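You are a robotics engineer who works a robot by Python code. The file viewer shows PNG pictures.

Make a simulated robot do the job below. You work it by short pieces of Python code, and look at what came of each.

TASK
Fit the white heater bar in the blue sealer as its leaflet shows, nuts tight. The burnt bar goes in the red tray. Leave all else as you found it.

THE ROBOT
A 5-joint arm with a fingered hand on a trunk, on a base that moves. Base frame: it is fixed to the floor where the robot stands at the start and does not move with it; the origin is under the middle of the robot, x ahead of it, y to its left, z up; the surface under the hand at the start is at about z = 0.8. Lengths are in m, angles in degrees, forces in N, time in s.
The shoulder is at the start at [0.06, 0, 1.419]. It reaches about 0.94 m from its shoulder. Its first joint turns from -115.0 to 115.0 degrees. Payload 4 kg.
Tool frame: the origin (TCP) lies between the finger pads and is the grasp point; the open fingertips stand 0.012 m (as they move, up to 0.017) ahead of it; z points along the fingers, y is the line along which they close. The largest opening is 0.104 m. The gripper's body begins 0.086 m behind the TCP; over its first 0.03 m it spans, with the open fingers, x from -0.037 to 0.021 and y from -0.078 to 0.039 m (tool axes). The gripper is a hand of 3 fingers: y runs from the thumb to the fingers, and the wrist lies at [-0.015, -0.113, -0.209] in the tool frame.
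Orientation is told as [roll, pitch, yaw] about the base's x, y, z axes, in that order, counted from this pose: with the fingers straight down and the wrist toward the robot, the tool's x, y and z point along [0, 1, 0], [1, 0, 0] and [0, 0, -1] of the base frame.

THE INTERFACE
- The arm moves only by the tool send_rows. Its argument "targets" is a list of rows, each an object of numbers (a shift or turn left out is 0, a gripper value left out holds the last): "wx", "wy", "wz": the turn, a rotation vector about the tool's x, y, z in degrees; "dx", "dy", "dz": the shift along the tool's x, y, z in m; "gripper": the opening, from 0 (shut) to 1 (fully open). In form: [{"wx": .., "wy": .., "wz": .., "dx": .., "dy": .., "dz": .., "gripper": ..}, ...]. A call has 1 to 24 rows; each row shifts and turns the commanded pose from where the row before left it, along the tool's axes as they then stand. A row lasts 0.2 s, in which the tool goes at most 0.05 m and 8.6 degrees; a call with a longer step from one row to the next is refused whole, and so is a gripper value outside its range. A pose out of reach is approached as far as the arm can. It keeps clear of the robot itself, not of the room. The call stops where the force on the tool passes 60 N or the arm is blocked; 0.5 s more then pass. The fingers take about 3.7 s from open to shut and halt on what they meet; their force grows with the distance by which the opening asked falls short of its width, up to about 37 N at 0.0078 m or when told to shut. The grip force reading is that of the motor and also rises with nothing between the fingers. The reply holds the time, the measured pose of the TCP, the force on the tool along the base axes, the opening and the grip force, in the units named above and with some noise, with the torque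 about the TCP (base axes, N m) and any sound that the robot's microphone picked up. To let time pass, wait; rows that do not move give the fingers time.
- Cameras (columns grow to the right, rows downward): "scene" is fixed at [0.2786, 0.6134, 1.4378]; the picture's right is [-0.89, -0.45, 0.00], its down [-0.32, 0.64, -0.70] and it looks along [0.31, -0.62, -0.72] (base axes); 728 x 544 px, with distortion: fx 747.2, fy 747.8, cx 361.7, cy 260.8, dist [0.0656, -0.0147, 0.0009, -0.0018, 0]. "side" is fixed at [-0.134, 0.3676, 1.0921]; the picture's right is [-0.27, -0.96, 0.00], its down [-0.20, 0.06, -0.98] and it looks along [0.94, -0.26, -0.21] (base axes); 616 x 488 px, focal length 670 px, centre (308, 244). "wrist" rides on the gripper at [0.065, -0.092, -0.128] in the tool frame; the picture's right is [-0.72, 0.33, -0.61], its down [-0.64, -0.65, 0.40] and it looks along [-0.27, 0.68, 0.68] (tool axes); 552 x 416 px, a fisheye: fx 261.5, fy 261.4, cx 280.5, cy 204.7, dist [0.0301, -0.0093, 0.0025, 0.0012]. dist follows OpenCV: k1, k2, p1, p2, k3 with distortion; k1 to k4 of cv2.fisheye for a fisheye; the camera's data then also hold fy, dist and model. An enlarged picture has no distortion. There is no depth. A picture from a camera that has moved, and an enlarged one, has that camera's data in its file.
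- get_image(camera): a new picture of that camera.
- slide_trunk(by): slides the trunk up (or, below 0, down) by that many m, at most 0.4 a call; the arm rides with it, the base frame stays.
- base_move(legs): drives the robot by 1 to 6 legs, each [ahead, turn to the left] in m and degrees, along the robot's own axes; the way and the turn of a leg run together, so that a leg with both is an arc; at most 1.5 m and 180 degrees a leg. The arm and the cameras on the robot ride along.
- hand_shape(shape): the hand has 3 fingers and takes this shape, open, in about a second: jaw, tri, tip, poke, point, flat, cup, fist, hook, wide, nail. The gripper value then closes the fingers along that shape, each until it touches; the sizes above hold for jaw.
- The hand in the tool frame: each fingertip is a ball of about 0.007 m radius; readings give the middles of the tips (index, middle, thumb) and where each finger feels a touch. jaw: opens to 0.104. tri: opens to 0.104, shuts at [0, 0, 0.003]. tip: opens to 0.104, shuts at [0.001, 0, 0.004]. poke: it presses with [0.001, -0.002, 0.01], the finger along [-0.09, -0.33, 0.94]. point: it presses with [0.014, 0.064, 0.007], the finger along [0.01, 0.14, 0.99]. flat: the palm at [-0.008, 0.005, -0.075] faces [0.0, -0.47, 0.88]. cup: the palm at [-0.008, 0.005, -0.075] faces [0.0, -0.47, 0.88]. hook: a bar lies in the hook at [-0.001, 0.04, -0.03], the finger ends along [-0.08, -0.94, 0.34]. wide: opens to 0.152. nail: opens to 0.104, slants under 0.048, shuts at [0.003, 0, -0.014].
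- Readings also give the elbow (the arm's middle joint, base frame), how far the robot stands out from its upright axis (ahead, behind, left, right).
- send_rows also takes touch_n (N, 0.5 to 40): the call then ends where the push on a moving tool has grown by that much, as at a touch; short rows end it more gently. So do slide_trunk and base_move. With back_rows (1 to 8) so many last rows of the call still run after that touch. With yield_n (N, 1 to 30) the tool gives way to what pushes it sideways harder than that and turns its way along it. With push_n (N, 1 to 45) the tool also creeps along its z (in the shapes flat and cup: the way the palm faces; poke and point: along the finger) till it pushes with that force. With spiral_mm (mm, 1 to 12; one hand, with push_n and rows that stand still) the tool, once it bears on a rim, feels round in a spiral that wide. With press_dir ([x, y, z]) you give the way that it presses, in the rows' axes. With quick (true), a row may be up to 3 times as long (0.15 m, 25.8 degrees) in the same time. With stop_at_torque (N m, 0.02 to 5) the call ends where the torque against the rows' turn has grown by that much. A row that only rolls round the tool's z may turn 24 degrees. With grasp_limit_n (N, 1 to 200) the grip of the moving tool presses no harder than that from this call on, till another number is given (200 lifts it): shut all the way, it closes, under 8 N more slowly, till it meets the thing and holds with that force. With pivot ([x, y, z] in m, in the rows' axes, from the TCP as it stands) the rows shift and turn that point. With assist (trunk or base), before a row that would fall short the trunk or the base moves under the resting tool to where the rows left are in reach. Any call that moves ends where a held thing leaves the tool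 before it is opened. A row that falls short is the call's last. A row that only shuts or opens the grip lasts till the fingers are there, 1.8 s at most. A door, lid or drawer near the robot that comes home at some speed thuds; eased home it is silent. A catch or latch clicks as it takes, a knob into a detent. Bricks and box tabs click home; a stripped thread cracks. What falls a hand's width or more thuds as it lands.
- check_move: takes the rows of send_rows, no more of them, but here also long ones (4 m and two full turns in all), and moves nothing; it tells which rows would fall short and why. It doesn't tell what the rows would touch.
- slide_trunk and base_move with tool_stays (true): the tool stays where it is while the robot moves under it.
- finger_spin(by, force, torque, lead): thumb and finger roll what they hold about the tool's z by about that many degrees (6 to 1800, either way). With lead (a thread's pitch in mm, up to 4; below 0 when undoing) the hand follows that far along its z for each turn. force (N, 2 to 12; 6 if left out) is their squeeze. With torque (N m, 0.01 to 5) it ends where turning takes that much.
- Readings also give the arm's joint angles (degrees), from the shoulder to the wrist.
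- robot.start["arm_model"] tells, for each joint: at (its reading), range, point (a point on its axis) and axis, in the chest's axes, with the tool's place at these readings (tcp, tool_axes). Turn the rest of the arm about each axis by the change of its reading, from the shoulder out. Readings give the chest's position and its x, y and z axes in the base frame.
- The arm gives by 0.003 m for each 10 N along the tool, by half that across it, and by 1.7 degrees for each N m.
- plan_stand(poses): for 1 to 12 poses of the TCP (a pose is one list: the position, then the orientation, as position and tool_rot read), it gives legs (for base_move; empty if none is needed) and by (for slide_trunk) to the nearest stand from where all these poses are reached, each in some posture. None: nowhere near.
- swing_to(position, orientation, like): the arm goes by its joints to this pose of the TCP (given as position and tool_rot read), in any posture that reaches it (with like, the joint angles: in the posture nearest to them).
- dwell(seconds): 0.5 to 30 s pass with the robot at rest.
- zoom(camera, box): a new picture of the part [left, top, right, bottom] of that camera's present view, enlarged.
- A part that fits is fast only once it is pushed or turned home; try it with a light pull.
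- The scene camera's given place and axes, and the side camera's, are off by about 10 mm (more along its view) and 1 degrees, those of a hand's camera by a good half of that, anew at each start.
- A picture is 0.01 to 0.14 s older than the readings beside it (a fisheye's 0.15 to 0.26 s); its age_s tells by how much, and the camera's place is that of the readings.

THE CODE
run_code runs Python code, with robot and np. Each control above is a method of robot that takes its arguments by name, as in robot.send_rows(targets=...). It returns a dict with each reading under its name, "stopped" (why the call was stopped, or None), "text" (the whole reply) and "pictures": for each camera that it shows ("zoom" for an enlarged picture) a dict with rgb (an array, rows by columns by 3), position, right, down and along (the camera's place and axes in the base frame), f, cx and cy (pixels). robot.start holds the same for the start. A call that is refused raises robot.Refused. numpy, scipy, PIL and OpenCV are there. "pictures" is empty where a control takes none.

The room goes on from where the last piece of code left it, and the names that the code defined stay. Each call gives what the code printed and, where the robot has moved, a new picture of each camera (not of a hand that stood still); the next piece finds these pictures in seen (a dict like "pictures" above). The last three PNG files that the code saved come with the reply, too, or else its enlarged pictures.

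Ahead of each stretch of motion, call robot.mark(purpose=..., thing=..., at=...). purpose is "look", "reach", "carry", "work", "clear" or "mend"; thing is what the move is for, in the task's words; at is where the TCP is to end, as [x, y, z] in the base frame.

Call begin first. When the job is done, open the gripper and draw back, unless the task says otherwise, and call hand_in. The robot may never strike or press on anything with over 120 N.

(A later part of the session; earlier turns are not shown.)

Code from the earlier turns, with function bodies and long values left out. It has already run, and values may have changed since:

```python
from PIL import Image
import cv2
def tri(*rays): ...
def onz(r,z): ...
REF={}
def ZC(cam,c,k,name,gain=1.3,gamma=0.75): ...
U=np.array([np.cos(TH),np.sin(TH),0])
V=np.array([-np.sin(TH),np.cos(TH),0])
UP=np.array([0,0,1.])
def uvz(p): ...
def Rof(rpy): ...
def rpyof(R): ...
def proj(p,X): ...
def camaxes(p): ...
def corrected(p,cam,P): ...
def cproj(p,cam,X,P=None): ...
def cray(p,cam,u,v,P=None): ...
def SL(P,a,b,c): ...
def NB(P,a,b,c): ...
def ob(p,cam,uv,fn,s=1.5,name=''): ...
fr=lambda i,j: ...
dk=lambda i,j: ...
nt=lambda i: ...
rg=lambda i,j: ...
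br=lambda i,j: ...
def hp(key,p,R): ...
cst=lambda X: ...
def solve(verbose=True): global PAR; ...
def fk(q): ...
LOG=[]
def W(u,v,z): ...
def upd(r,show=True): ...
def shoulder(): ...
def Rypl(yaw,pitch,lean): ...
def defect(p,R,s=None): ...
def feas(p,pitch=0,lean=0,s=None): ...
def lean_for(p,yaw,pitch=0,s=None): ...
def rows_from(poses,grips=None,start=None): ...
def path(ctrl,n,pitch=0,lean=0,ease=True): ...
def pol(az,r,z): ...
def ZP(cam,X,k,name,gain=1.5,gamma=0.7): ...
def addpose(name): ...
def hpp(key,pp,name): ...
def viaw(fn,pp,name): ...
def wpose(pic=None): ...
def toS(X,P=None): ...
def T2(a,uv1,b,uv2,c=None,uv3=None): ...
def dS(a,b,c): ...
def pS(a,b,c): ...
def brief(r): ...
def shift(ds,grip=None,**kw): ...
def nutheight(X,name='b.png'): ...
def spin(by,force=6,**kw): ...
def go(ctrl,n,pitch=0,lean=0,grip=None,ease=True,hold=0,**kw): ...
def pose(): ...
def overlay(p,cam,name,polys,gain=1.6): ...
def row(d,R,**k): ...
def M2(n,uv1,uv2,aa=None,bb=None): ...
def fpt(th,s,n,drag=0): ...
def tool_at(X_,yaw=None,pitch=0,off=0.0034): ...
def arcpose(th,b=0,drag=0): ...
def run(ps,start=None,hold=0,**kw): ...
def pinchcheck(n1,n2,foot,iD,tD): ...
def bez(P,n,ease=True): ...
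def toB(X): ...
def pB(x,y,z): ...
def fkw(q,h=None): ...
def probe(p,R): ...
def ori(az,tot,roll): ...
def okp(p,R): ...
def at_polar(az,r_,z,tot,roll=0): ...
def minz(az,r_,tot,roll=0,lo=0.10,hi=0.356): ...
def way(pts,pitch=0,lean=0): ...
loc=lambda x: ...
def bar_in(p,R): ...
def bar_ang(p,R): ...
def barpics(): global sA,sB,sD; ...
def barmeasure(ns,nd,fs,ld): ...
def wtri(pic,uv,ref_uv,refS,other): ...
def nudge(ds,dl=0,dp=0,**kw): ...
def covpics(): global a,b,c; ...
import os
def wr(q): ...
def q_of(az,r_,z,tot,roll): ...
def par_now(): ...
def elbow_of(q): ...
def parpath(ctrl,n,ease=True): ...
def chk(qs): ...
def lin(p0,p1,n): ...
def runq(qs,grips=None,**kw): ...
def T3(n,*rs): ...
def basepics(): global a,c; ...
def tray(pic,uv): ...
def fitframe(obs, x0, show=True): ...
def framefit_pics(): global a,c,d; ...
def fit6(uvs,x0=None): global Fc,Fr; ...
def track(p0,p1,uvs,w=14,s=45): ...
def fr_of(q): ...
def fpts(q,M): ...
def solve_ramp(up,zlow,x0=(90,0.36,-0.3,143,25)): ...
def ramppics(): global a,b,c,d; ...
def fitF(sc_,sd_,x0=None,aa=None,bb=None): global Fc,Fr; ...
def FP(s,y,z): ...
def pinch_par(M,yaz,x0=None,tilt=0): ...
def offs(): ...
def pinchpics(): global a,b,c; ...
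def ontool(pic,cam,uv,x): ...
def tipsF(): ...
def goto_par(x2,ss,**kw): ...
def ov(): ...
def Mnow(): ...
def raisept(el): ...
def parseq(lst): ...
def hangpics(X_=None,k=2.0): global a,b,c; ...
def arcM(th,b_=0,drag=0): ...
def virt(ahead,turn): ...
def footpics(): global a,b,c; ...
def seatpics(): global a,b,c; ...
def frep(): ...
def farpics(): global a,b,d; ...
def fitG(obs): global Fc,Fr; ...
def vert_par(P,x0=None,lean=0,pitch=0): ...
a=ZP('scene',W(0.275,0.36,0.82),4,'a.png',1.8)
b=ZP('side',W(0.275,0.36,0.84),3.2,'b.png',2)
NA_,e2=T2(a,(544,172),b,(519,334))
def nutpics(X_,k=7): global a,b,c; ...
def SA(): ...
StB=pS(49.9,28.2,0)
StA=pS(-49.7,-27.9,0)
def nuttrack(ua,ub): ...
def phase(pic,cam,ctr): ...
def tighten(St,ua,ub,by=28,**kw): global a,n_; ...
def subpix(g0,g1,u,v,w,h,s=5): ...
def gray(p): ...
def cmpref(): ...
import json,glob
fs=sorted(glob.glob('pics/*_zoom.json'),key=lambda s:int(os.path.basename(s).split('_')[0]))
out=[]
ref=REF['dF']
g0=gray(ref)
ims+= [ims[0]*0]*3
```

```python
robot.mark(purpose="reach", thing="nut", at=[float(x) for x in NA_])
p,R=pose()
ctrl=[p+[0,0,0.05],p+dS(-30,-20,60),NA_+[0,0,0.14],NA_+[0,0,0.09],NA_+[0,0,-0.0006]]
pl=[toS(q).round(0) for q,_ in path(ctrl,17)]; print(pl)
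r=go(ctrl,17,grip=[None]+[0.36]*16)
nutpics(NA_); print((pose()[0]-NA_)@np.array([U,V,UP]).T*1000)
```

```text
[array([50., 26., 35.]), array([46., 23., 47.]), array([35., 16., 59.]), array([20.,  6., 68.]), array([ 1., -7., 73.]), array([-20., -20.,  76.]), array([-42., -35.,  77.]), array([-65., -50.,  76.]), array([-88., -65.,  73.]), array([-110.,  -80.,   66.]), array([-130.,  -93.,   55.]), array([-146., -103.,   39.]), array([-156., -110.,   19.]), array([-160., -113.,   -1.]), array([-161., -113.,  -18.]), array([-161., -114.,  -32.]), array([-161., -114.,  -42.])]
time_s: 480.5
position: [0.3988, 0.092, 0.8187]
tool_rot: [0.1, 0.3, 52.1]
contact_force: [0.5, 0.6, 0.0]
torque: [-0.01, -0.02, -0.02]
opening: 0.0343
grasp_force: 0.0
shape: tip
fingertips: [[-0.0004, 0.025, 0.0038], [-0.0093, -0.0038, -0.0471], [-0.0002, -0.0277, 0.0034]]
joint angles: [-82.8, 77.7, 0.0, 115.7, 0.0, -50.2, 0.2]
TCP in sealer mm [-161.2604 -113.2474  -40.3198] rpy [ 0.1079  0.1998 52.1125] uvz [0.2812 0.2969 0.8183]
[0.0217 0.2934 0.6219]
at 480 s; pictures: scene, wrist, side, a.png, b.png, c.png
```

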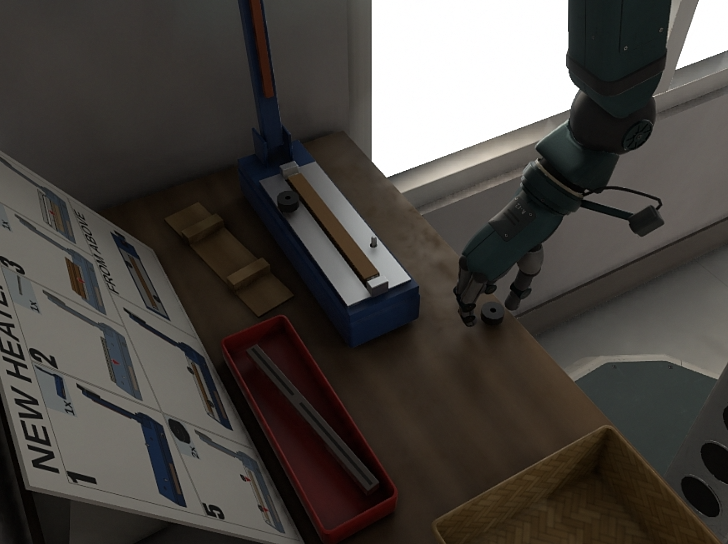

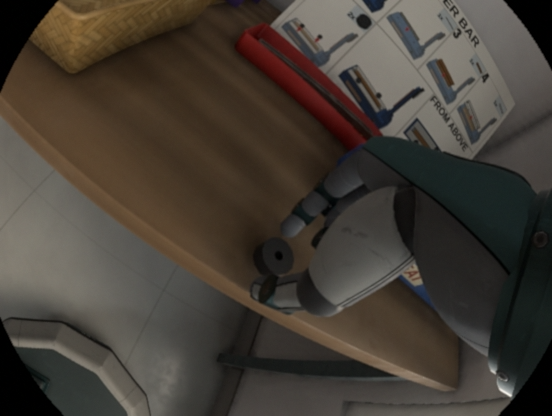

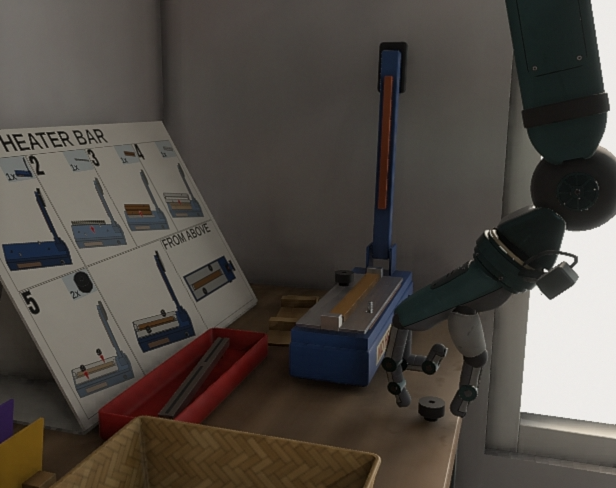

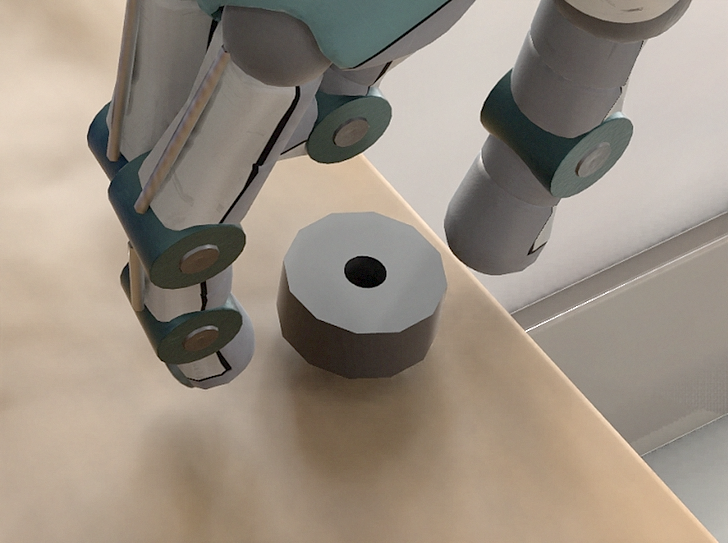

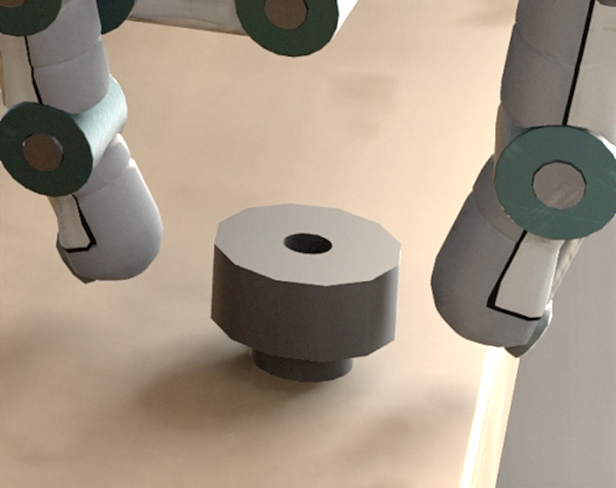

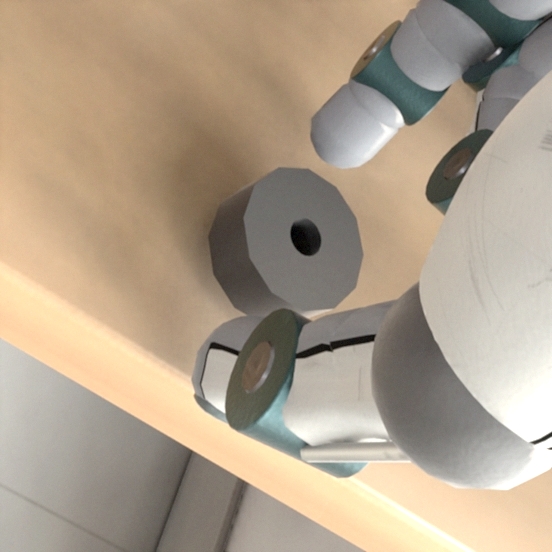

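```python
p,R=pose()
r=brief(robot.send_rows(targets=[row([0,0,-0.0014],R),{'gripper':0.0},{},{}],grasp_limit_n=7))
c=ZC('wrist',(272,262),4,'d.png',2.2)
if 0.019<r['opening']<0.026 and r['grasp_force']>5:
    robot.mark(purpose="carry", thing="nut", at=[float(x) for x in StA+[0,0,0.025]])
    p,R=pose()
    ctrl=[p+[0,0,0.10],p+[0,0,0.125],StA+dS(-20,-15,70),StA+[0,0,0.0395]]
    pl=[toS(q).round(0) for q,_ in path(ctrl,13)]; print(pl)
    assert all(q[2]>45 or q[1]<-80 or q[0]>-58 for q in pl)
    r=go(ctrl,13)
    nutpics(StA+[0,0,0.025],8)
```

```text
time_s: 482.3
position: [0.3992, 0.0943, 0.8169]
tool_rot: [0.1, 0.3, 52.1]
contact_force: [0.4, 1.0, -0.4]
mean force: [0.02, 0.27, -0.18]
torque: [-0.02, 0.01, 0.0]
opening: 0.0182
grasp_force: 7.1
shape: tip
fingertips: [[0.0, 0.0158, 0.0035], [-0.0093, -0.0043, -0.0542], [0.0001, -0.0188, 0.0025]]
touch: [[0.0004, 0.0105, 0.0037], -, [0.0007, -0.0126, 0.0035]]
joint angles: [-82.9, 78.0, 0.0, 115.5, 0.0, -50.2, 0.2]
TCP in sealer mm [-161.823  -113.2882  -42.0828] rpy [ 0.1396  0.2666 52.1098] uvz [0.2807 0.2968 0.8165]
at 482 s; pictures: scene, wrist, side, d.png
```

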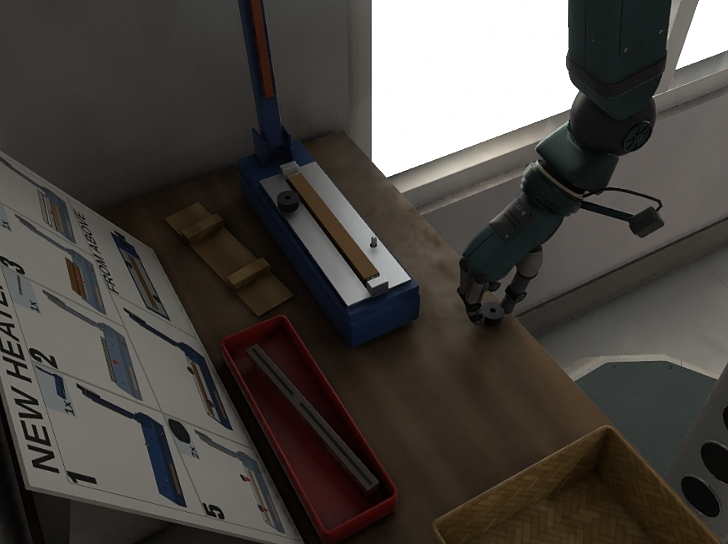

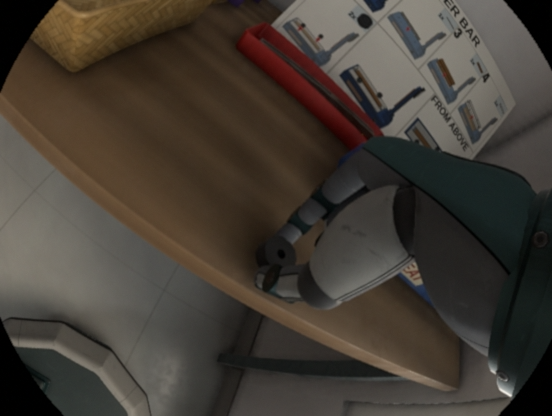

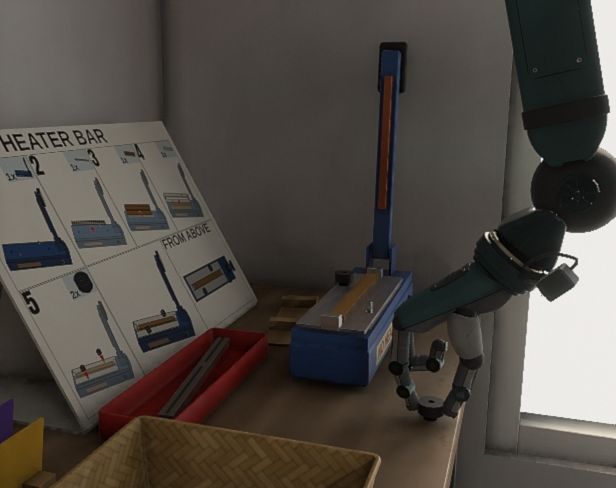

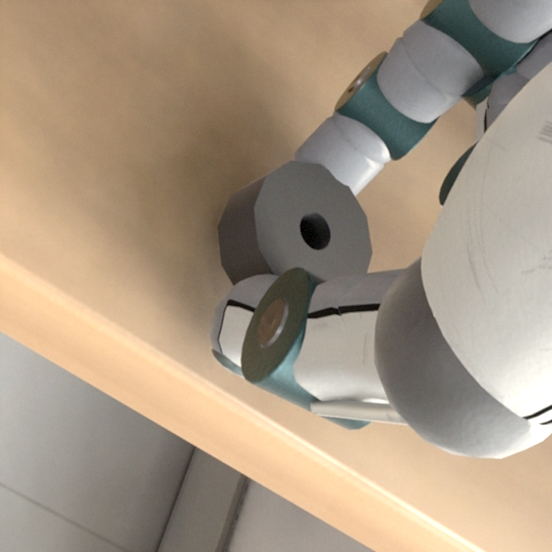

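```python
robot.mark(purpose="carry", thing="nut", at=[float(x) for x in StA+[0,0,0.025]])
p,R=pose()
ctrl=[p+[0,0,0.10],p+[0,0,0.125],StA+dS(-20,-15,70),StA+[0,0,0.0385]]
pl=[toS(q).round(0) for q,_ in path(ctrl,13)]; print(pl)
assert all(q[2]>45 or q[1]<-80 or q[0]>-62 for q in pl)
r=go(ctrl,13)
nutpics(StA+[0,0,0.025],8)
```

```text
[array([-162., -113.,  -33.]), array([-162., -113.,  -20.]), array([-161., -113.,   -3.]), array([-160., -112.,   17.]), array([-155., -108.,   38.]), array([-144., -100.,   56.]), array([-127.,  -87.,   64.]), array([-109.,  -73.,   66.]), array([-91., -60.,  63.]), array([-76., -48.,  58.]), array([-64., -39.,  51.]), array([-55., -32.,  45.]), array([-50., -28.,  38.])]
time_s: 485.3
position: [0.5412, 0.1038, 0.8962]
tool_rot: [0.1, 0.0, 40.3]
contact_force: [0.2, 0.1, 0.4]
torque: [0.0, -0.06, 0.03]
opening: 0.0182
grasp_force: 6.8
shape: tip
fingertips: [[0.0, 0.0158, 0.0035], [-0.009, -0.0022, -0.059], [0.0001, -0.0188, 0.0025]]
touch: [[0.0002, 0.0114, 0.0037], -, [0.0022, -0.0126, 0.0035]]
joint angles: [-70.9, 64.9, 0.0, 109.5, 0.0, -31.6, 0.0]
TCP in sealer mm [-48.1821 -26.5075  38.1912] rpy [-0.0014 -0.1064 40.3221] uvz [0.3942 0.3838 0.8968]
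at 485 s; pictures: scene, wrist, side, a.png, b.png, c.png
```

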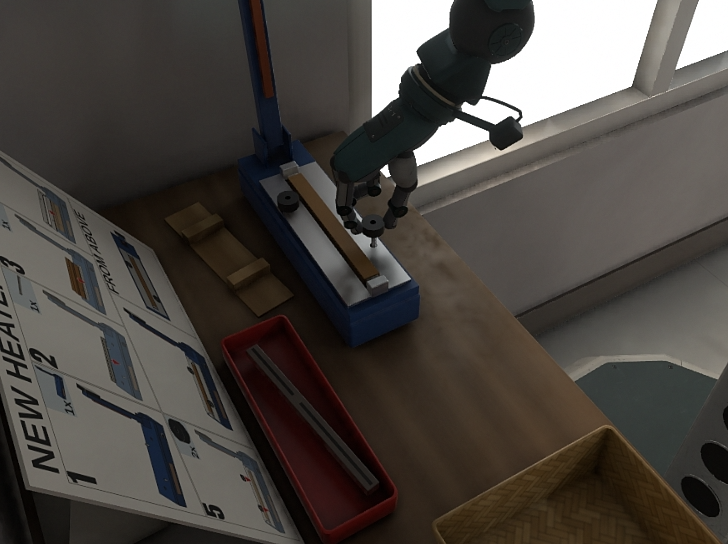

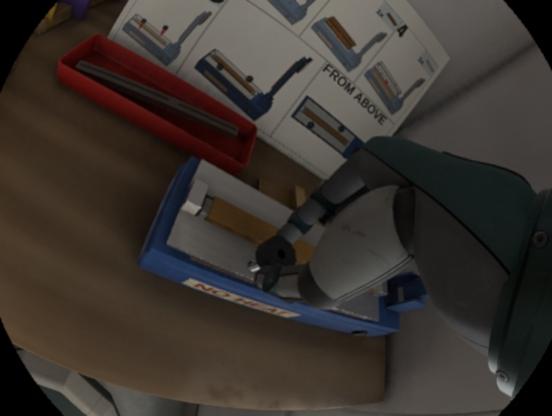

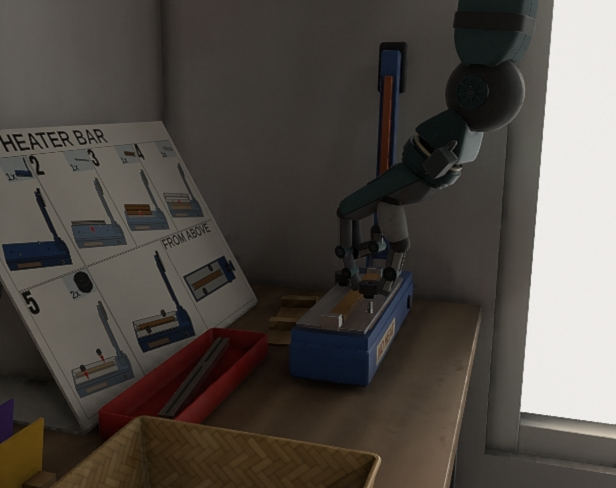

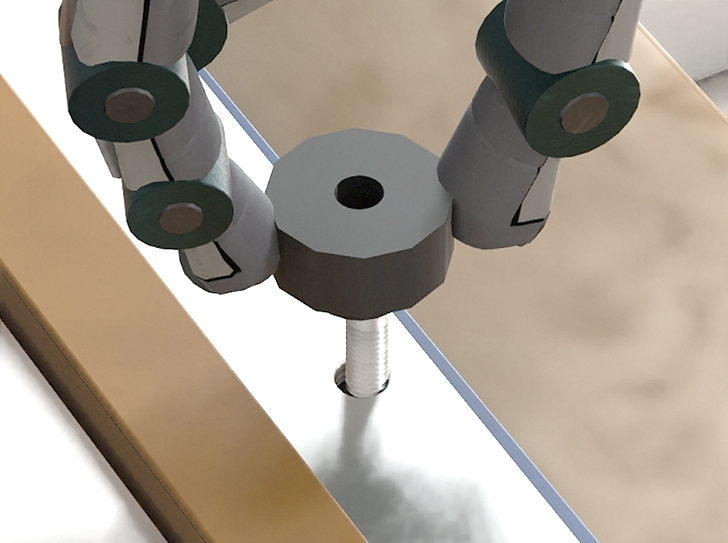

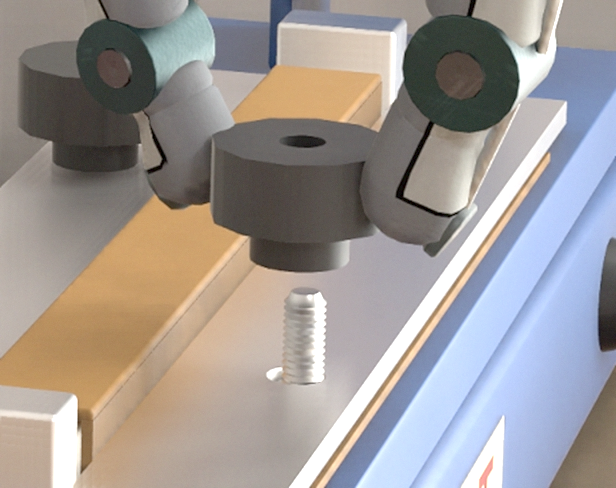

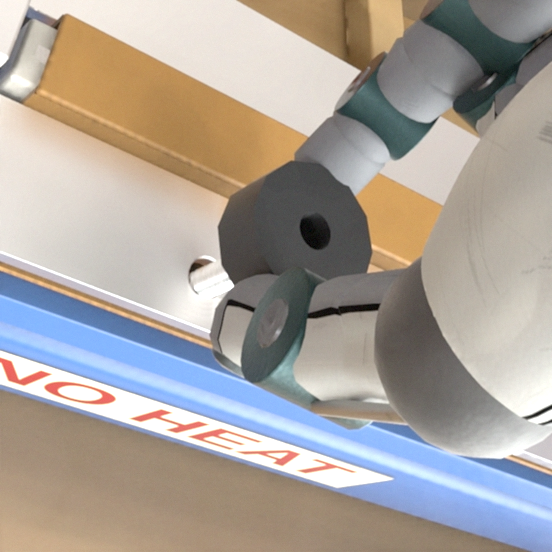

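```python
UA,UB=(359,192),(302,142); a0,b0=a,b
n_=M2('nut top',UA,UB); print('stud tip px',cproj(a,'scene',StA+[0,0,0.0182]),cproj(b,'side',StA+[0,0,0.0182]))
dd=np.array([-49.8,-27.9])-n_[:2]; print(dd)
nudge([(dd[0],dd[1],36.8-n_[2])])
nutpics(StA+[0,0,0.025],8); n_=nuttrack(UA,UB); dd=np.array([-49.8,-27.9])-n_[:2]
if np.abs(dd).max()<0.6:
    tot=n_[2]-25.4; w=np.array([1.2,1.5,1.8,1.8,1.5,1.2,0.9,0.6]); w*=tot/w.sum()
    shift([dS(dd[0],dd[1],-w[0])]+[dS(0,0,-x) for x in w[1:]],touch_n=3)
    nutpics(StA+[0,0,0.025],8); n_=nuttrack(UA,UB)
```

```text
nut top [-49.39 -26.79  39.7 ] [0.1, 0.1]
stud tip px [366.7935 307.0993] [305.591  290.3632]
[-0.4057 -1.1072]
time_s: 485.9
position: [0.5394, 0.1015, 0.8935]
tool_rot: [0.1, -0.1, 40.3]
contact_force: [0.1, 0.1, 0.3]
torque: [-0.02, 0.03, 0.02]
opening: 0.0197
grasp_force: 6.8
shape: tip
fingertips: [[0.0, 0.0158, 0.0035], [-0.009, -0.0022, -0.059], [0.0004, -0.0185, 0.0022]]
touch: [[0.0, 0.0115, 0.0041], -, [0.0004, -0.0129, 0.0028]]
joint angles: [-70.9, 65.4, 0.0, 109.4, 0.0, -32.1, 0.0]
TCP in sealer mm [-48.7708 -28.0394  35.6705] rpy [ 0.0028 -0.2293 40.3379] uvz [0.3936 0.3823 0.8943]
(366, 202) (306, 158)
nut top [-49.76 -27.6   37.64] [0.2, 0.2]
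time_s: 488.0
position: [0.538, 0.1024, 0.8827]
tool_rot: [0.0, -0.3, 40.3]
contact_force: [0.3, 0.6, -0.6]
torque: [0.03, -0.03, 0.01]
opening: 0.0197
grasp_force: 7.6
shape: tip
fingertips: [[0.0, 0.0158, 0.0035], [-0.009, -0.0022, -0.059], [0.0004, -0.0185, 0.0022]]
touch: [[0.0001, 0.0126, 0.006], -, [0.0004, -0.0142, 0.0021]]
joint angles: [-70.9, 67.3, 0.0, 108.3, 0.0, -32.9, 0.0]
TCP in sealer mm [-50.2611 -28.6192  24.2275] rpy [ 0.009  -0.2921 40.3195] uvz [0.3921 0.3817 0.8828]
(368, 267) (307, 241)
nut top [-49.71 -28.    25.53] [0.1, 0.1]
at 488 s; pictures: scene, wrist, side, a.png, b.png, c.png
```

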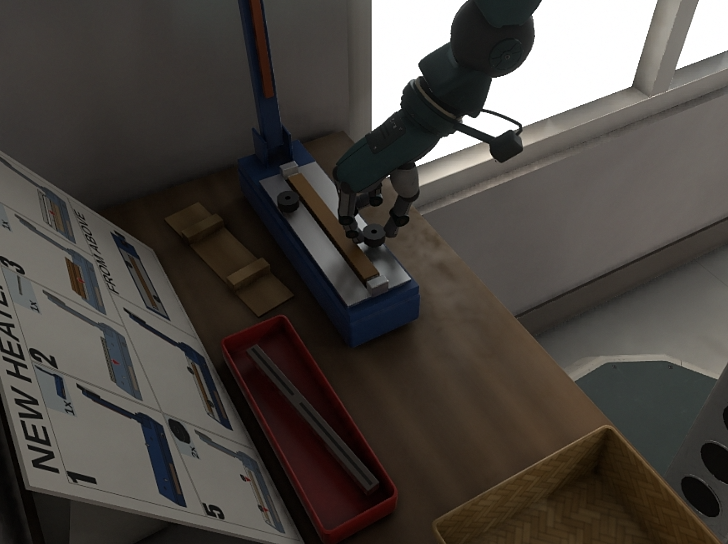

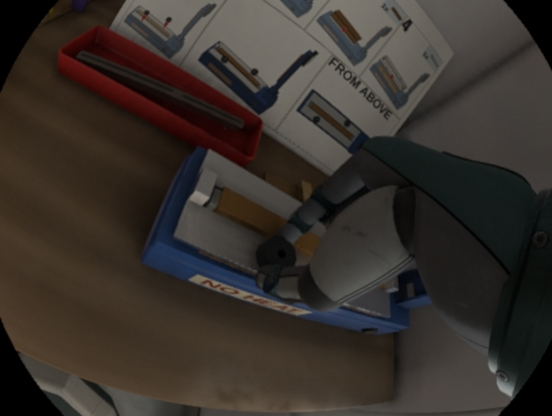

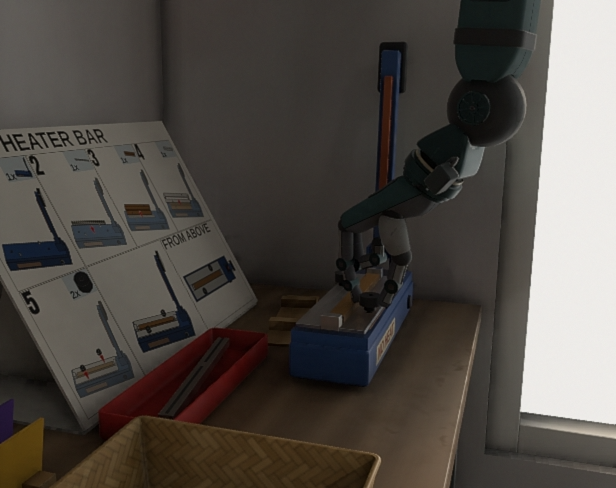

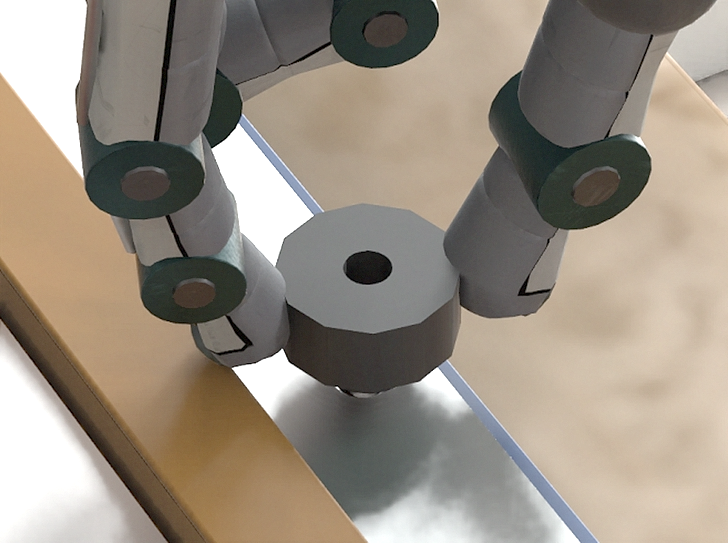

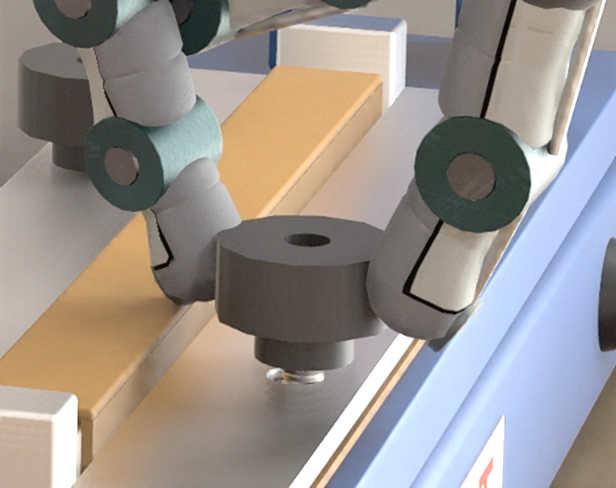

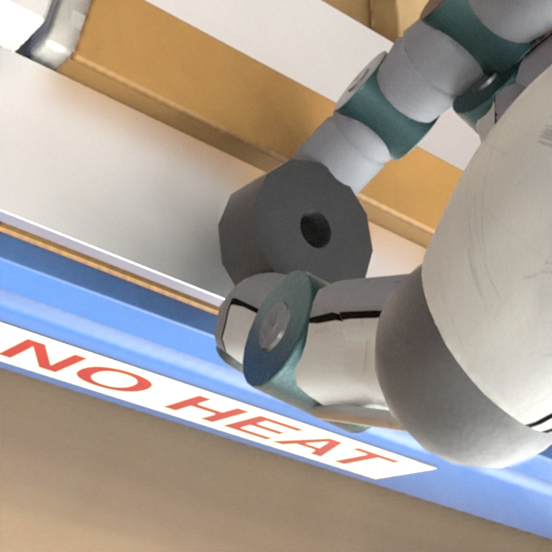

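```python
robot.mark(purpose="work", thing="nut", at=[float(x) for x in pose()[0]])
r=spin(380,force=6)
nutpics(StA+[0,0,0.025],8); n_=nuttrack(UA,UB); print(toS(pose()[0]))
```

```text
{'stopped': None, 'time_s': 510.4, 'position': [0.5376, 0.102, 0.8828], 'contact_force': [0.3, 0.1, 0.1], 'torque': [-0.01, -0.04, 0.02], 'opening': 0.0268, 'grasp_force': 0.1, 'fingertips': [[0.0076, 0.0192, 0.0036], [-0.0088, -0.0027, -0.0519], [-0.0083, -0.0214, 0.0019]], 'fingers rolled': 383.0, 'strokes': 11}
(367, 276) (306, 251)
nut top [-49.75 -27.86  24.02] [0.1, 0.1]
[-50.2712 -28.9068  24.5453]
at 510 s; pictures: scene, wrist, side, a.png, b.png, c.png
```

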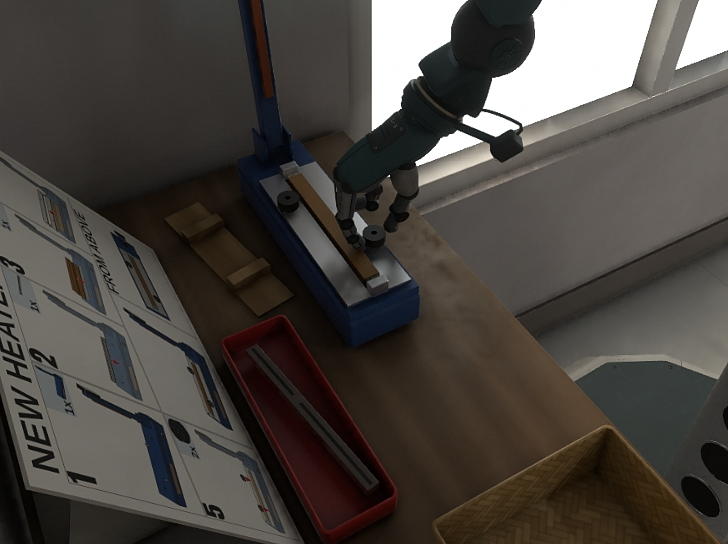

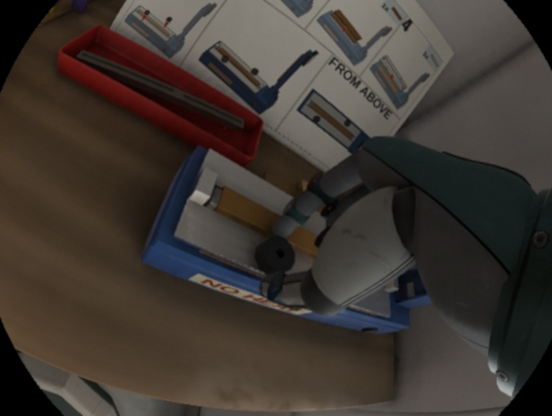

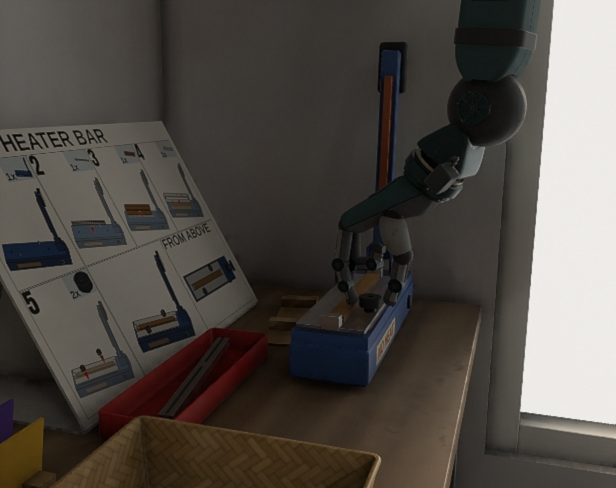

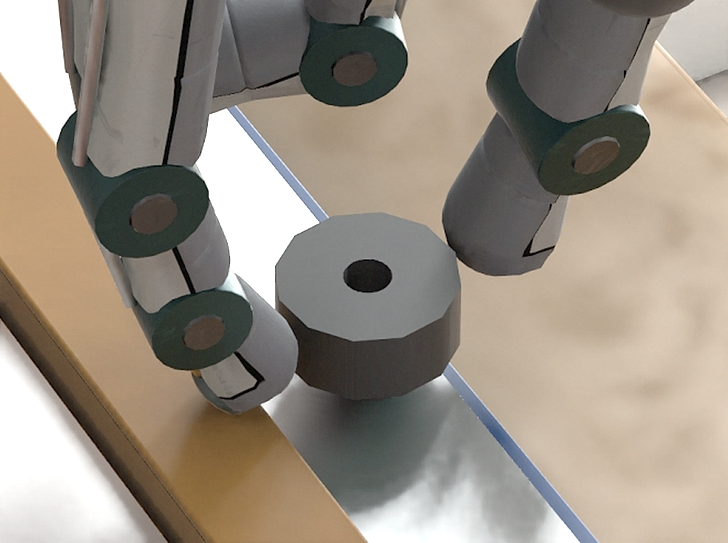

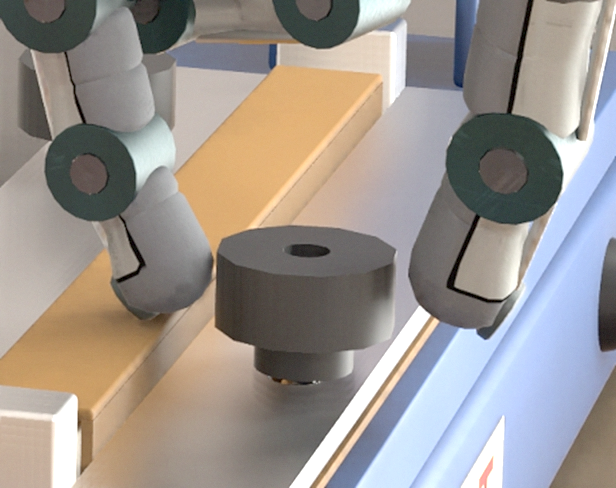

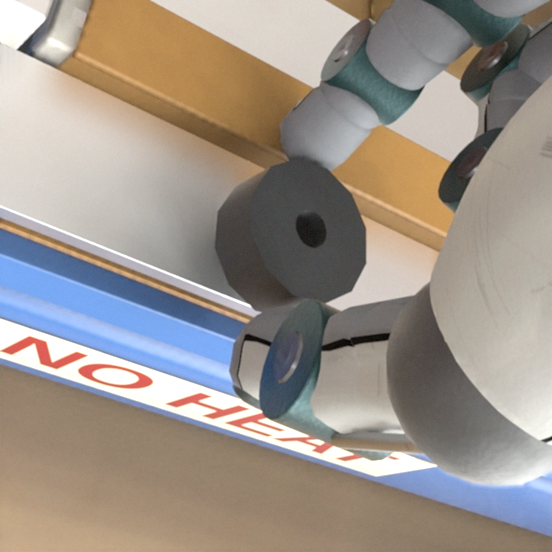

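```python
r=spin(440,force=12)
nutpics(StA+[0,0,0.025],8); n_=nuttrack(UA,UB); print(toS(pose()[0]))
if abs(n_[0]+49.8)<1 and n_[2]<23.6:
    tighten(StA,UA,UB,by=180,torque=0.08)
cmpref()
```

```text
{'stopped': None, 'time_s': 536.9, 'position': [0.5381, 0.1015, 0.8838], 'contact_force': [-0.7, -0.5, -0.1], 'mean force': [-0.63, -0.63, 0.22], 'torque': [0.03, 0.01, -0.03], 'opening': 0.0299, 'grasp_force': 0.0, 'fingertips': [[0.0084, 0.0215, 0.0033], [-0.0085, -0.0035, -0.0512], [-0.0082, -0.0201, 0.003]], 'fingers rolled': 440.0, 'strokes': 12}
(367, 284) (306, 261)
nut top [-49.74 -27.88  22.54] [0.0, 0.0]
[-50.0921 -29.0517  24.6813]
{'stopped': 'the twist at the wrist rose to the torque asked for', 'time_s': 542.3, 'position': [0.5382, 0.1013, 0.8838], 'contact_force': [0.1, -0.2, 0.4], 'mean force': [-0.25, -0.27, 0.2], 'torque': [0.01, 0.01, 0.0], 'opening': 0.0288, 'grasp_force': 0.0, 'fingertips': [[-0.0005, 0.0216, 0.0032], [-0.008, -0.003, -0.0502], [0.0002, -0.0237, 0.0032]], 'fingers rolled': 33.0, 'strokes': 1}
['strokes: 1', 'stopped: the twist at the wrist rose to the torque asked for']
(367, 284) (306, 262)
nut top [-49.66 -27.9   22.4 ] [0.1, 0.1]
(6, np.float32(1.24)) (21, np.float32(1.27)) turned 15
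nutB top None
nutB hub None
nutA top (-0.03, 0.8, 0.99)
nutA hub (-1.36, 0.89, 0.97)
bracket (-0.45, -0.89, 0.67)
knob (0.0, -0.01, 1.0)
corner (-0.98, -0.3, 0.79)
at 542 s; pictures: scene, wrist, side, b.png, c.png, d.png
```

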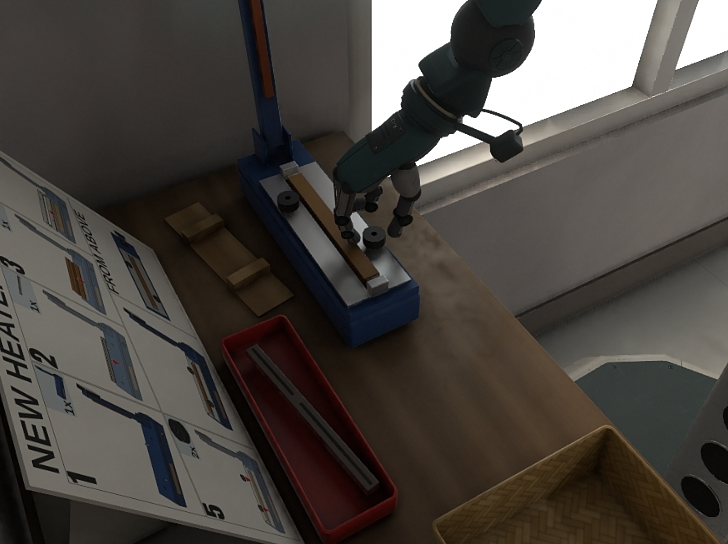

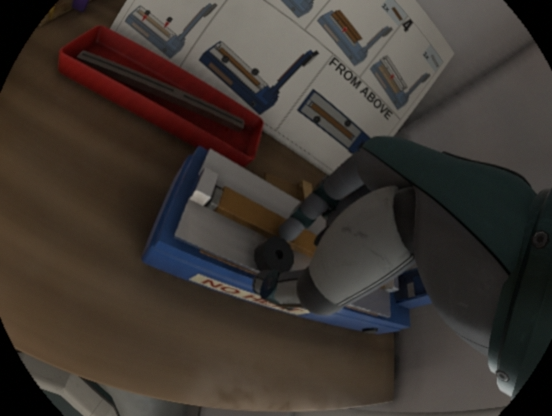

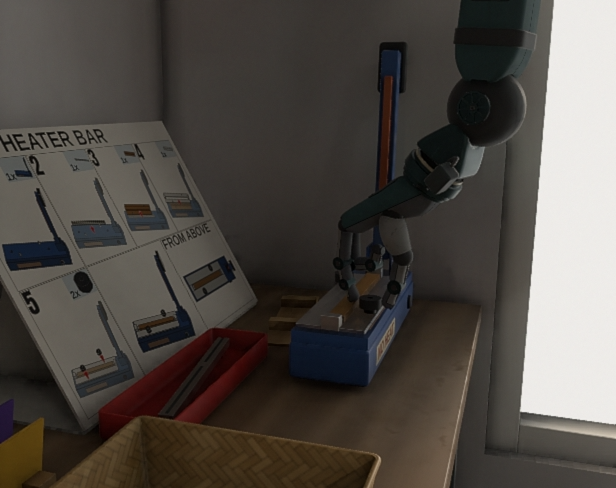

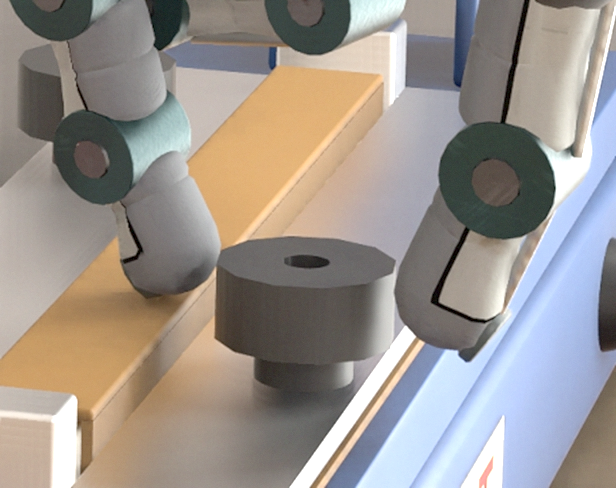

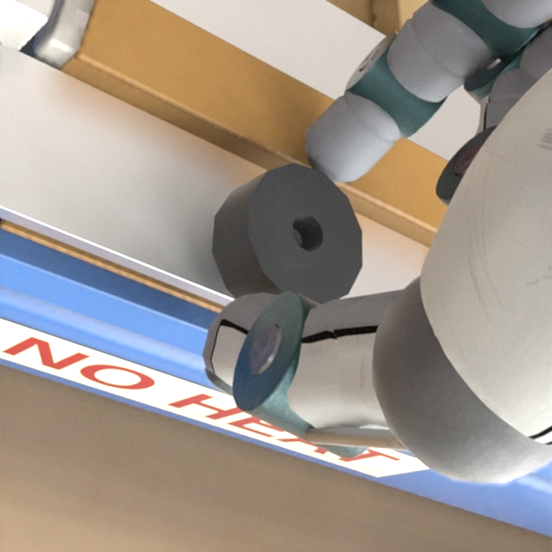

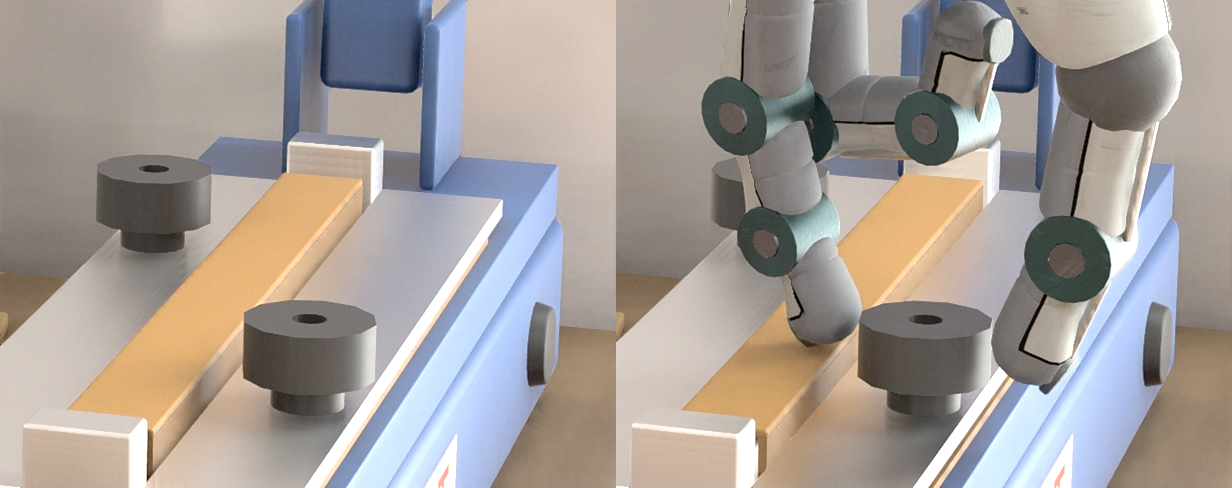

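```python
p,R=pose(); END=W(0.33,0.25,1.02)
robot.mark(purpose="clear", thing="nut", at=[float(x) for x in END])
r=go([p+[0,0,0.07],p+dS(-10,-30,125),END],10,grip=[None,0.36,0.5]+[1.0]*7)
a=ZP('scene',pS(0,0,5),3.0,'a.png',1.7); b=ZP('scene',W(0.26,0.535,0.81),2.2,'b.png',2.0); cmpref()
```

```text
would fall short: row 10 (row 10: the arm would meet the robot's body; short by 0.003 m and 0.0 degrees; the last pose is in reach with the trunk moved by 0.1 m; with assist the robot looks for a place from which the rows are in reach)
fingertips at the last pose, as now bent (base frame): [[0.43, 0.042, 1.015], [0.417, 0.019, 1.07], [0.397, 0.01, 1.016]]
Traceback (most recent call last):
  File "code186", line 4, in <module>
    r=go([p+[0,0,0.07],p+dS(-10,-30,125),END],10,grip=[None,0.36,0.5]+[1.0]*7)
  File "code32", line 7, in go
    if 'every row is in reach' not in c['text']: print(c['text']); raise Exception('not in reach')
                                                                   ^^^^^^^^^^^^^^^^^^^^^^^^^^^^^^^
Exception: not in reach
at 542 s; pictures: scene, wrist, side
```

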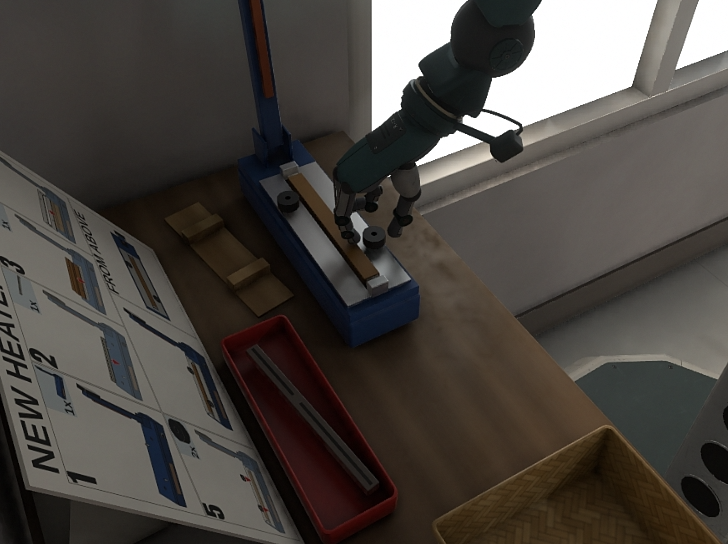

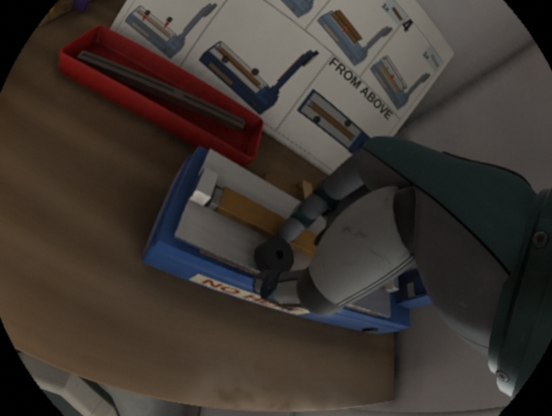

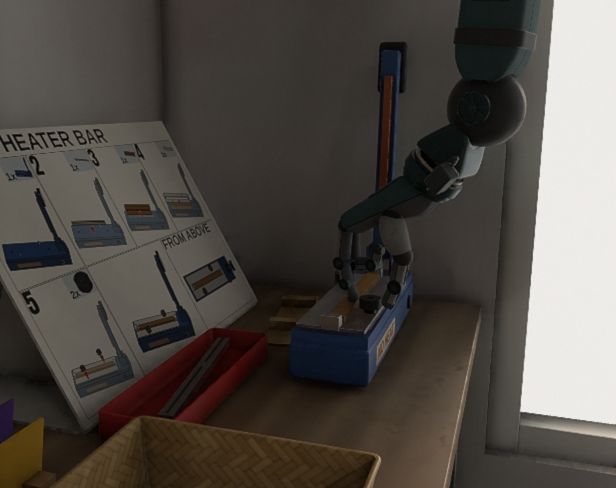

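```python
p,R=pose(); END=W(0.33,0.29,1.03)
robot.mark(purpose="clear", thing="nut", at=[float(x) for x in END])
r=go([p+[0,0,0.07],p+dS(-10,-25,125),END],10,grip=[None,0.36,0.5]+[1.0]*7)
a=ZP('scene',pS(0,0,5),3.0,'a.png',1.7); b=ZP('scene',W(0.26,0.535,0.81),2.2,'b.png',2.0); cmpref()
```

```text
time_s: 544.7
position: [0.4361, 0.0597, 1.0298]
tool_rot: [-0.2, 0.2, 45.4]
contact_force: [1.0, -0.5, -0.3]
torque: [-0.04, -0.01, -0.01]
opening: 0.1001
grasp_force: 0.0
shape: tip
fingertips: [[0.0004, 0.0541, 0.004], [-0.0089, -0.0036, -0.0468], [-0.0001, -0.0602, 0.0021]]
joint angles: [-75.8, 37.6, 0.0, 139.6, 0.0, -34.0, -0.2]
TCP in sealer mm [-111.8995 -120.5449  171.4007] rpy [-0.1759  0.1845 45.3824] uvz [0.3306 0.2896 1.03  ]
nutB top (0.61, 0.2, 0.99)
nutB hub (0.13, 0.19, 0.99)
nutA top (-0.17, 0.16, 0.99)
nutA hub (-0.38, 0.26, 0.99)
bracket (0.29, 0.09, 0.99)
knob (-0.0, -0.01, 1.0)
corner (-0.83, -0.15, 0.86)
at 545 s; pictures: scene, wrist, side, a.png, b.png, d.png
```

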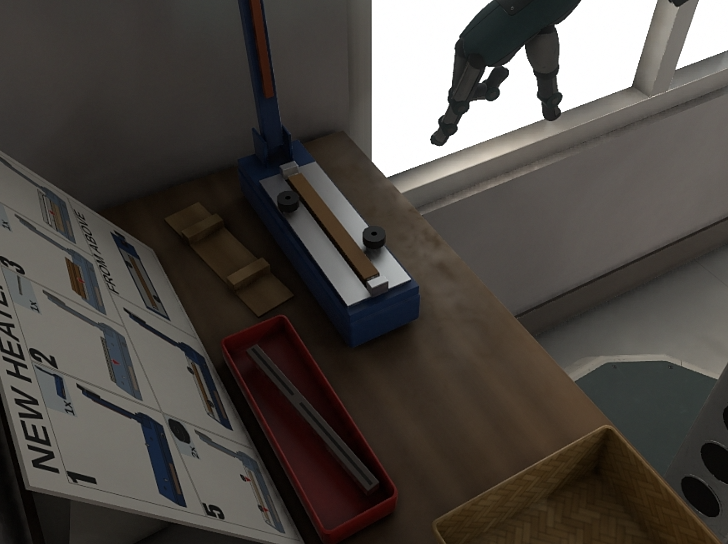

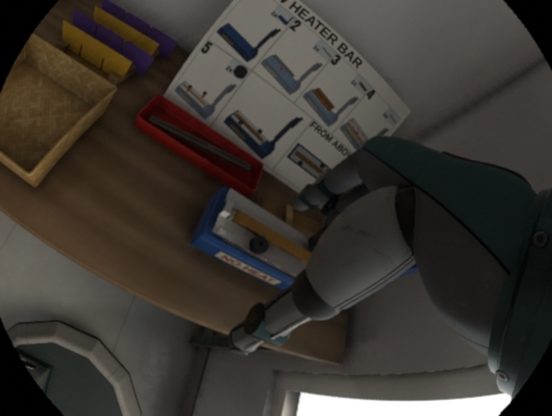

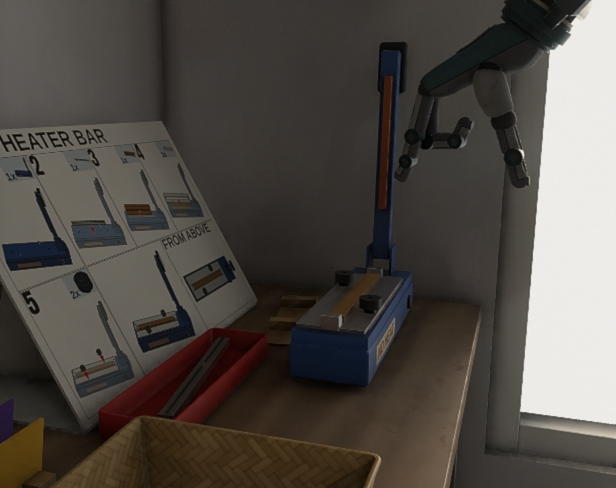

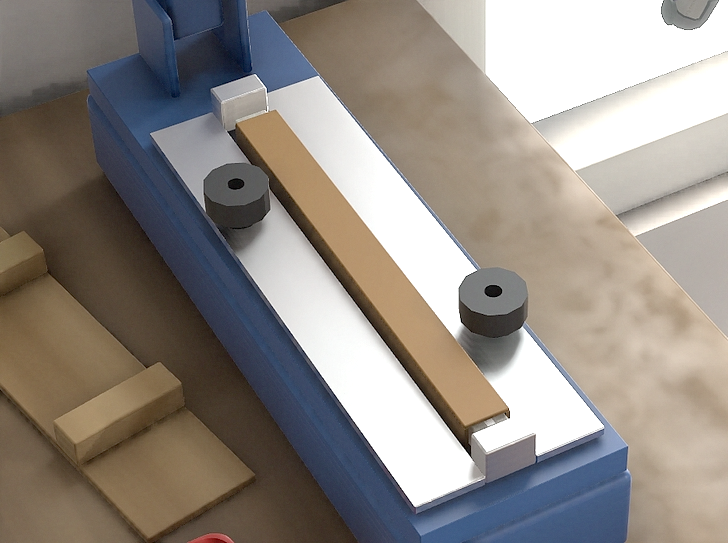

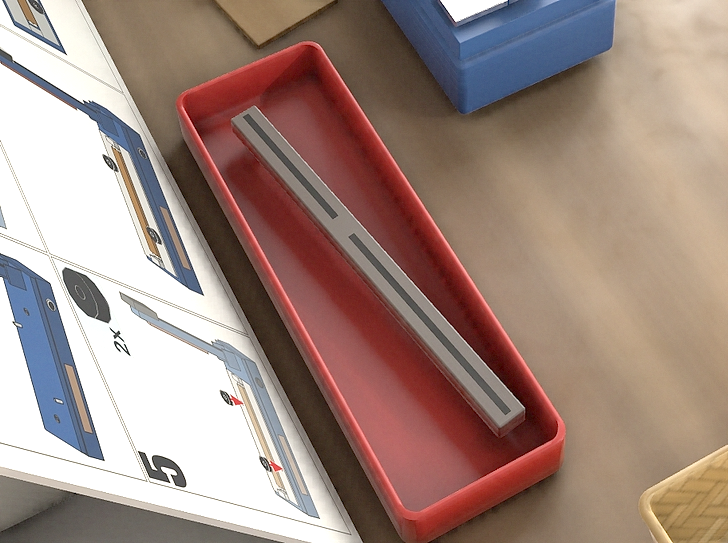

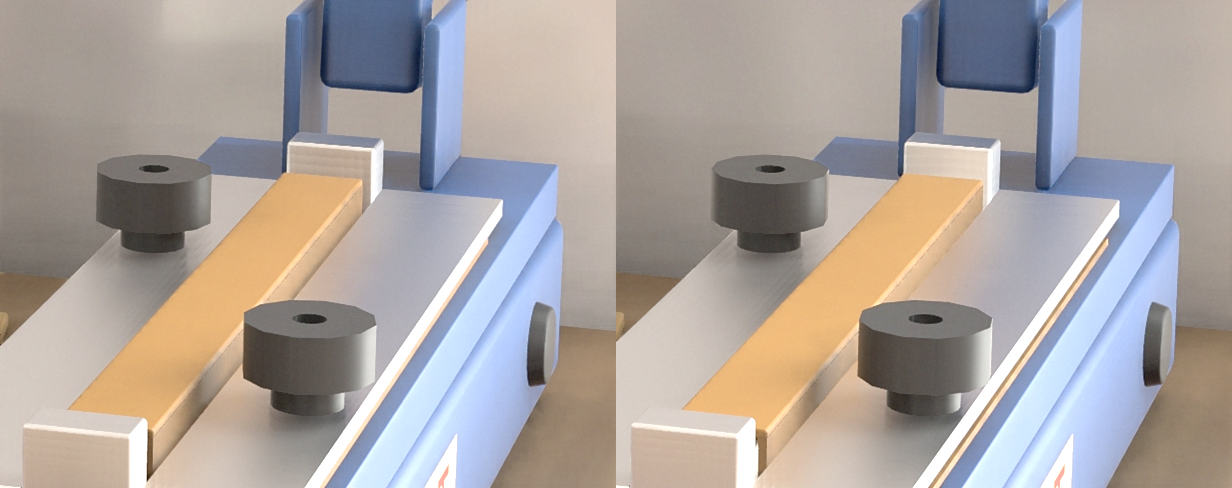

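```python
for cam,nm in (('scene','a.png'),('side','b.png')):
    im=np.hstack([robot.start['pictures'][cam]['rgb'],robot.get_image(camera=cam)['pictures'][cam]['rgb']])
    Image.fromarray((np.clip(im/255*1.8,0,1)**0.7*255).astype(np.uint8)).save(nm)
print([(l['time_s'],[x for x in l['text'].split('\n') if x.startswith('heard') or 'bump' in x]) for l in LOG if 'heard' in l['text'] or 'bump' in l['text']])
print('max force read',max(np.linalg.norm(l['contact_force']) for l in LOG if 'contact_force' in l))
```

```text
[(214.2, ['heard: thud'])]
max force read 13.741906709041508
at 545 s; pictures: a.png, b.png
```

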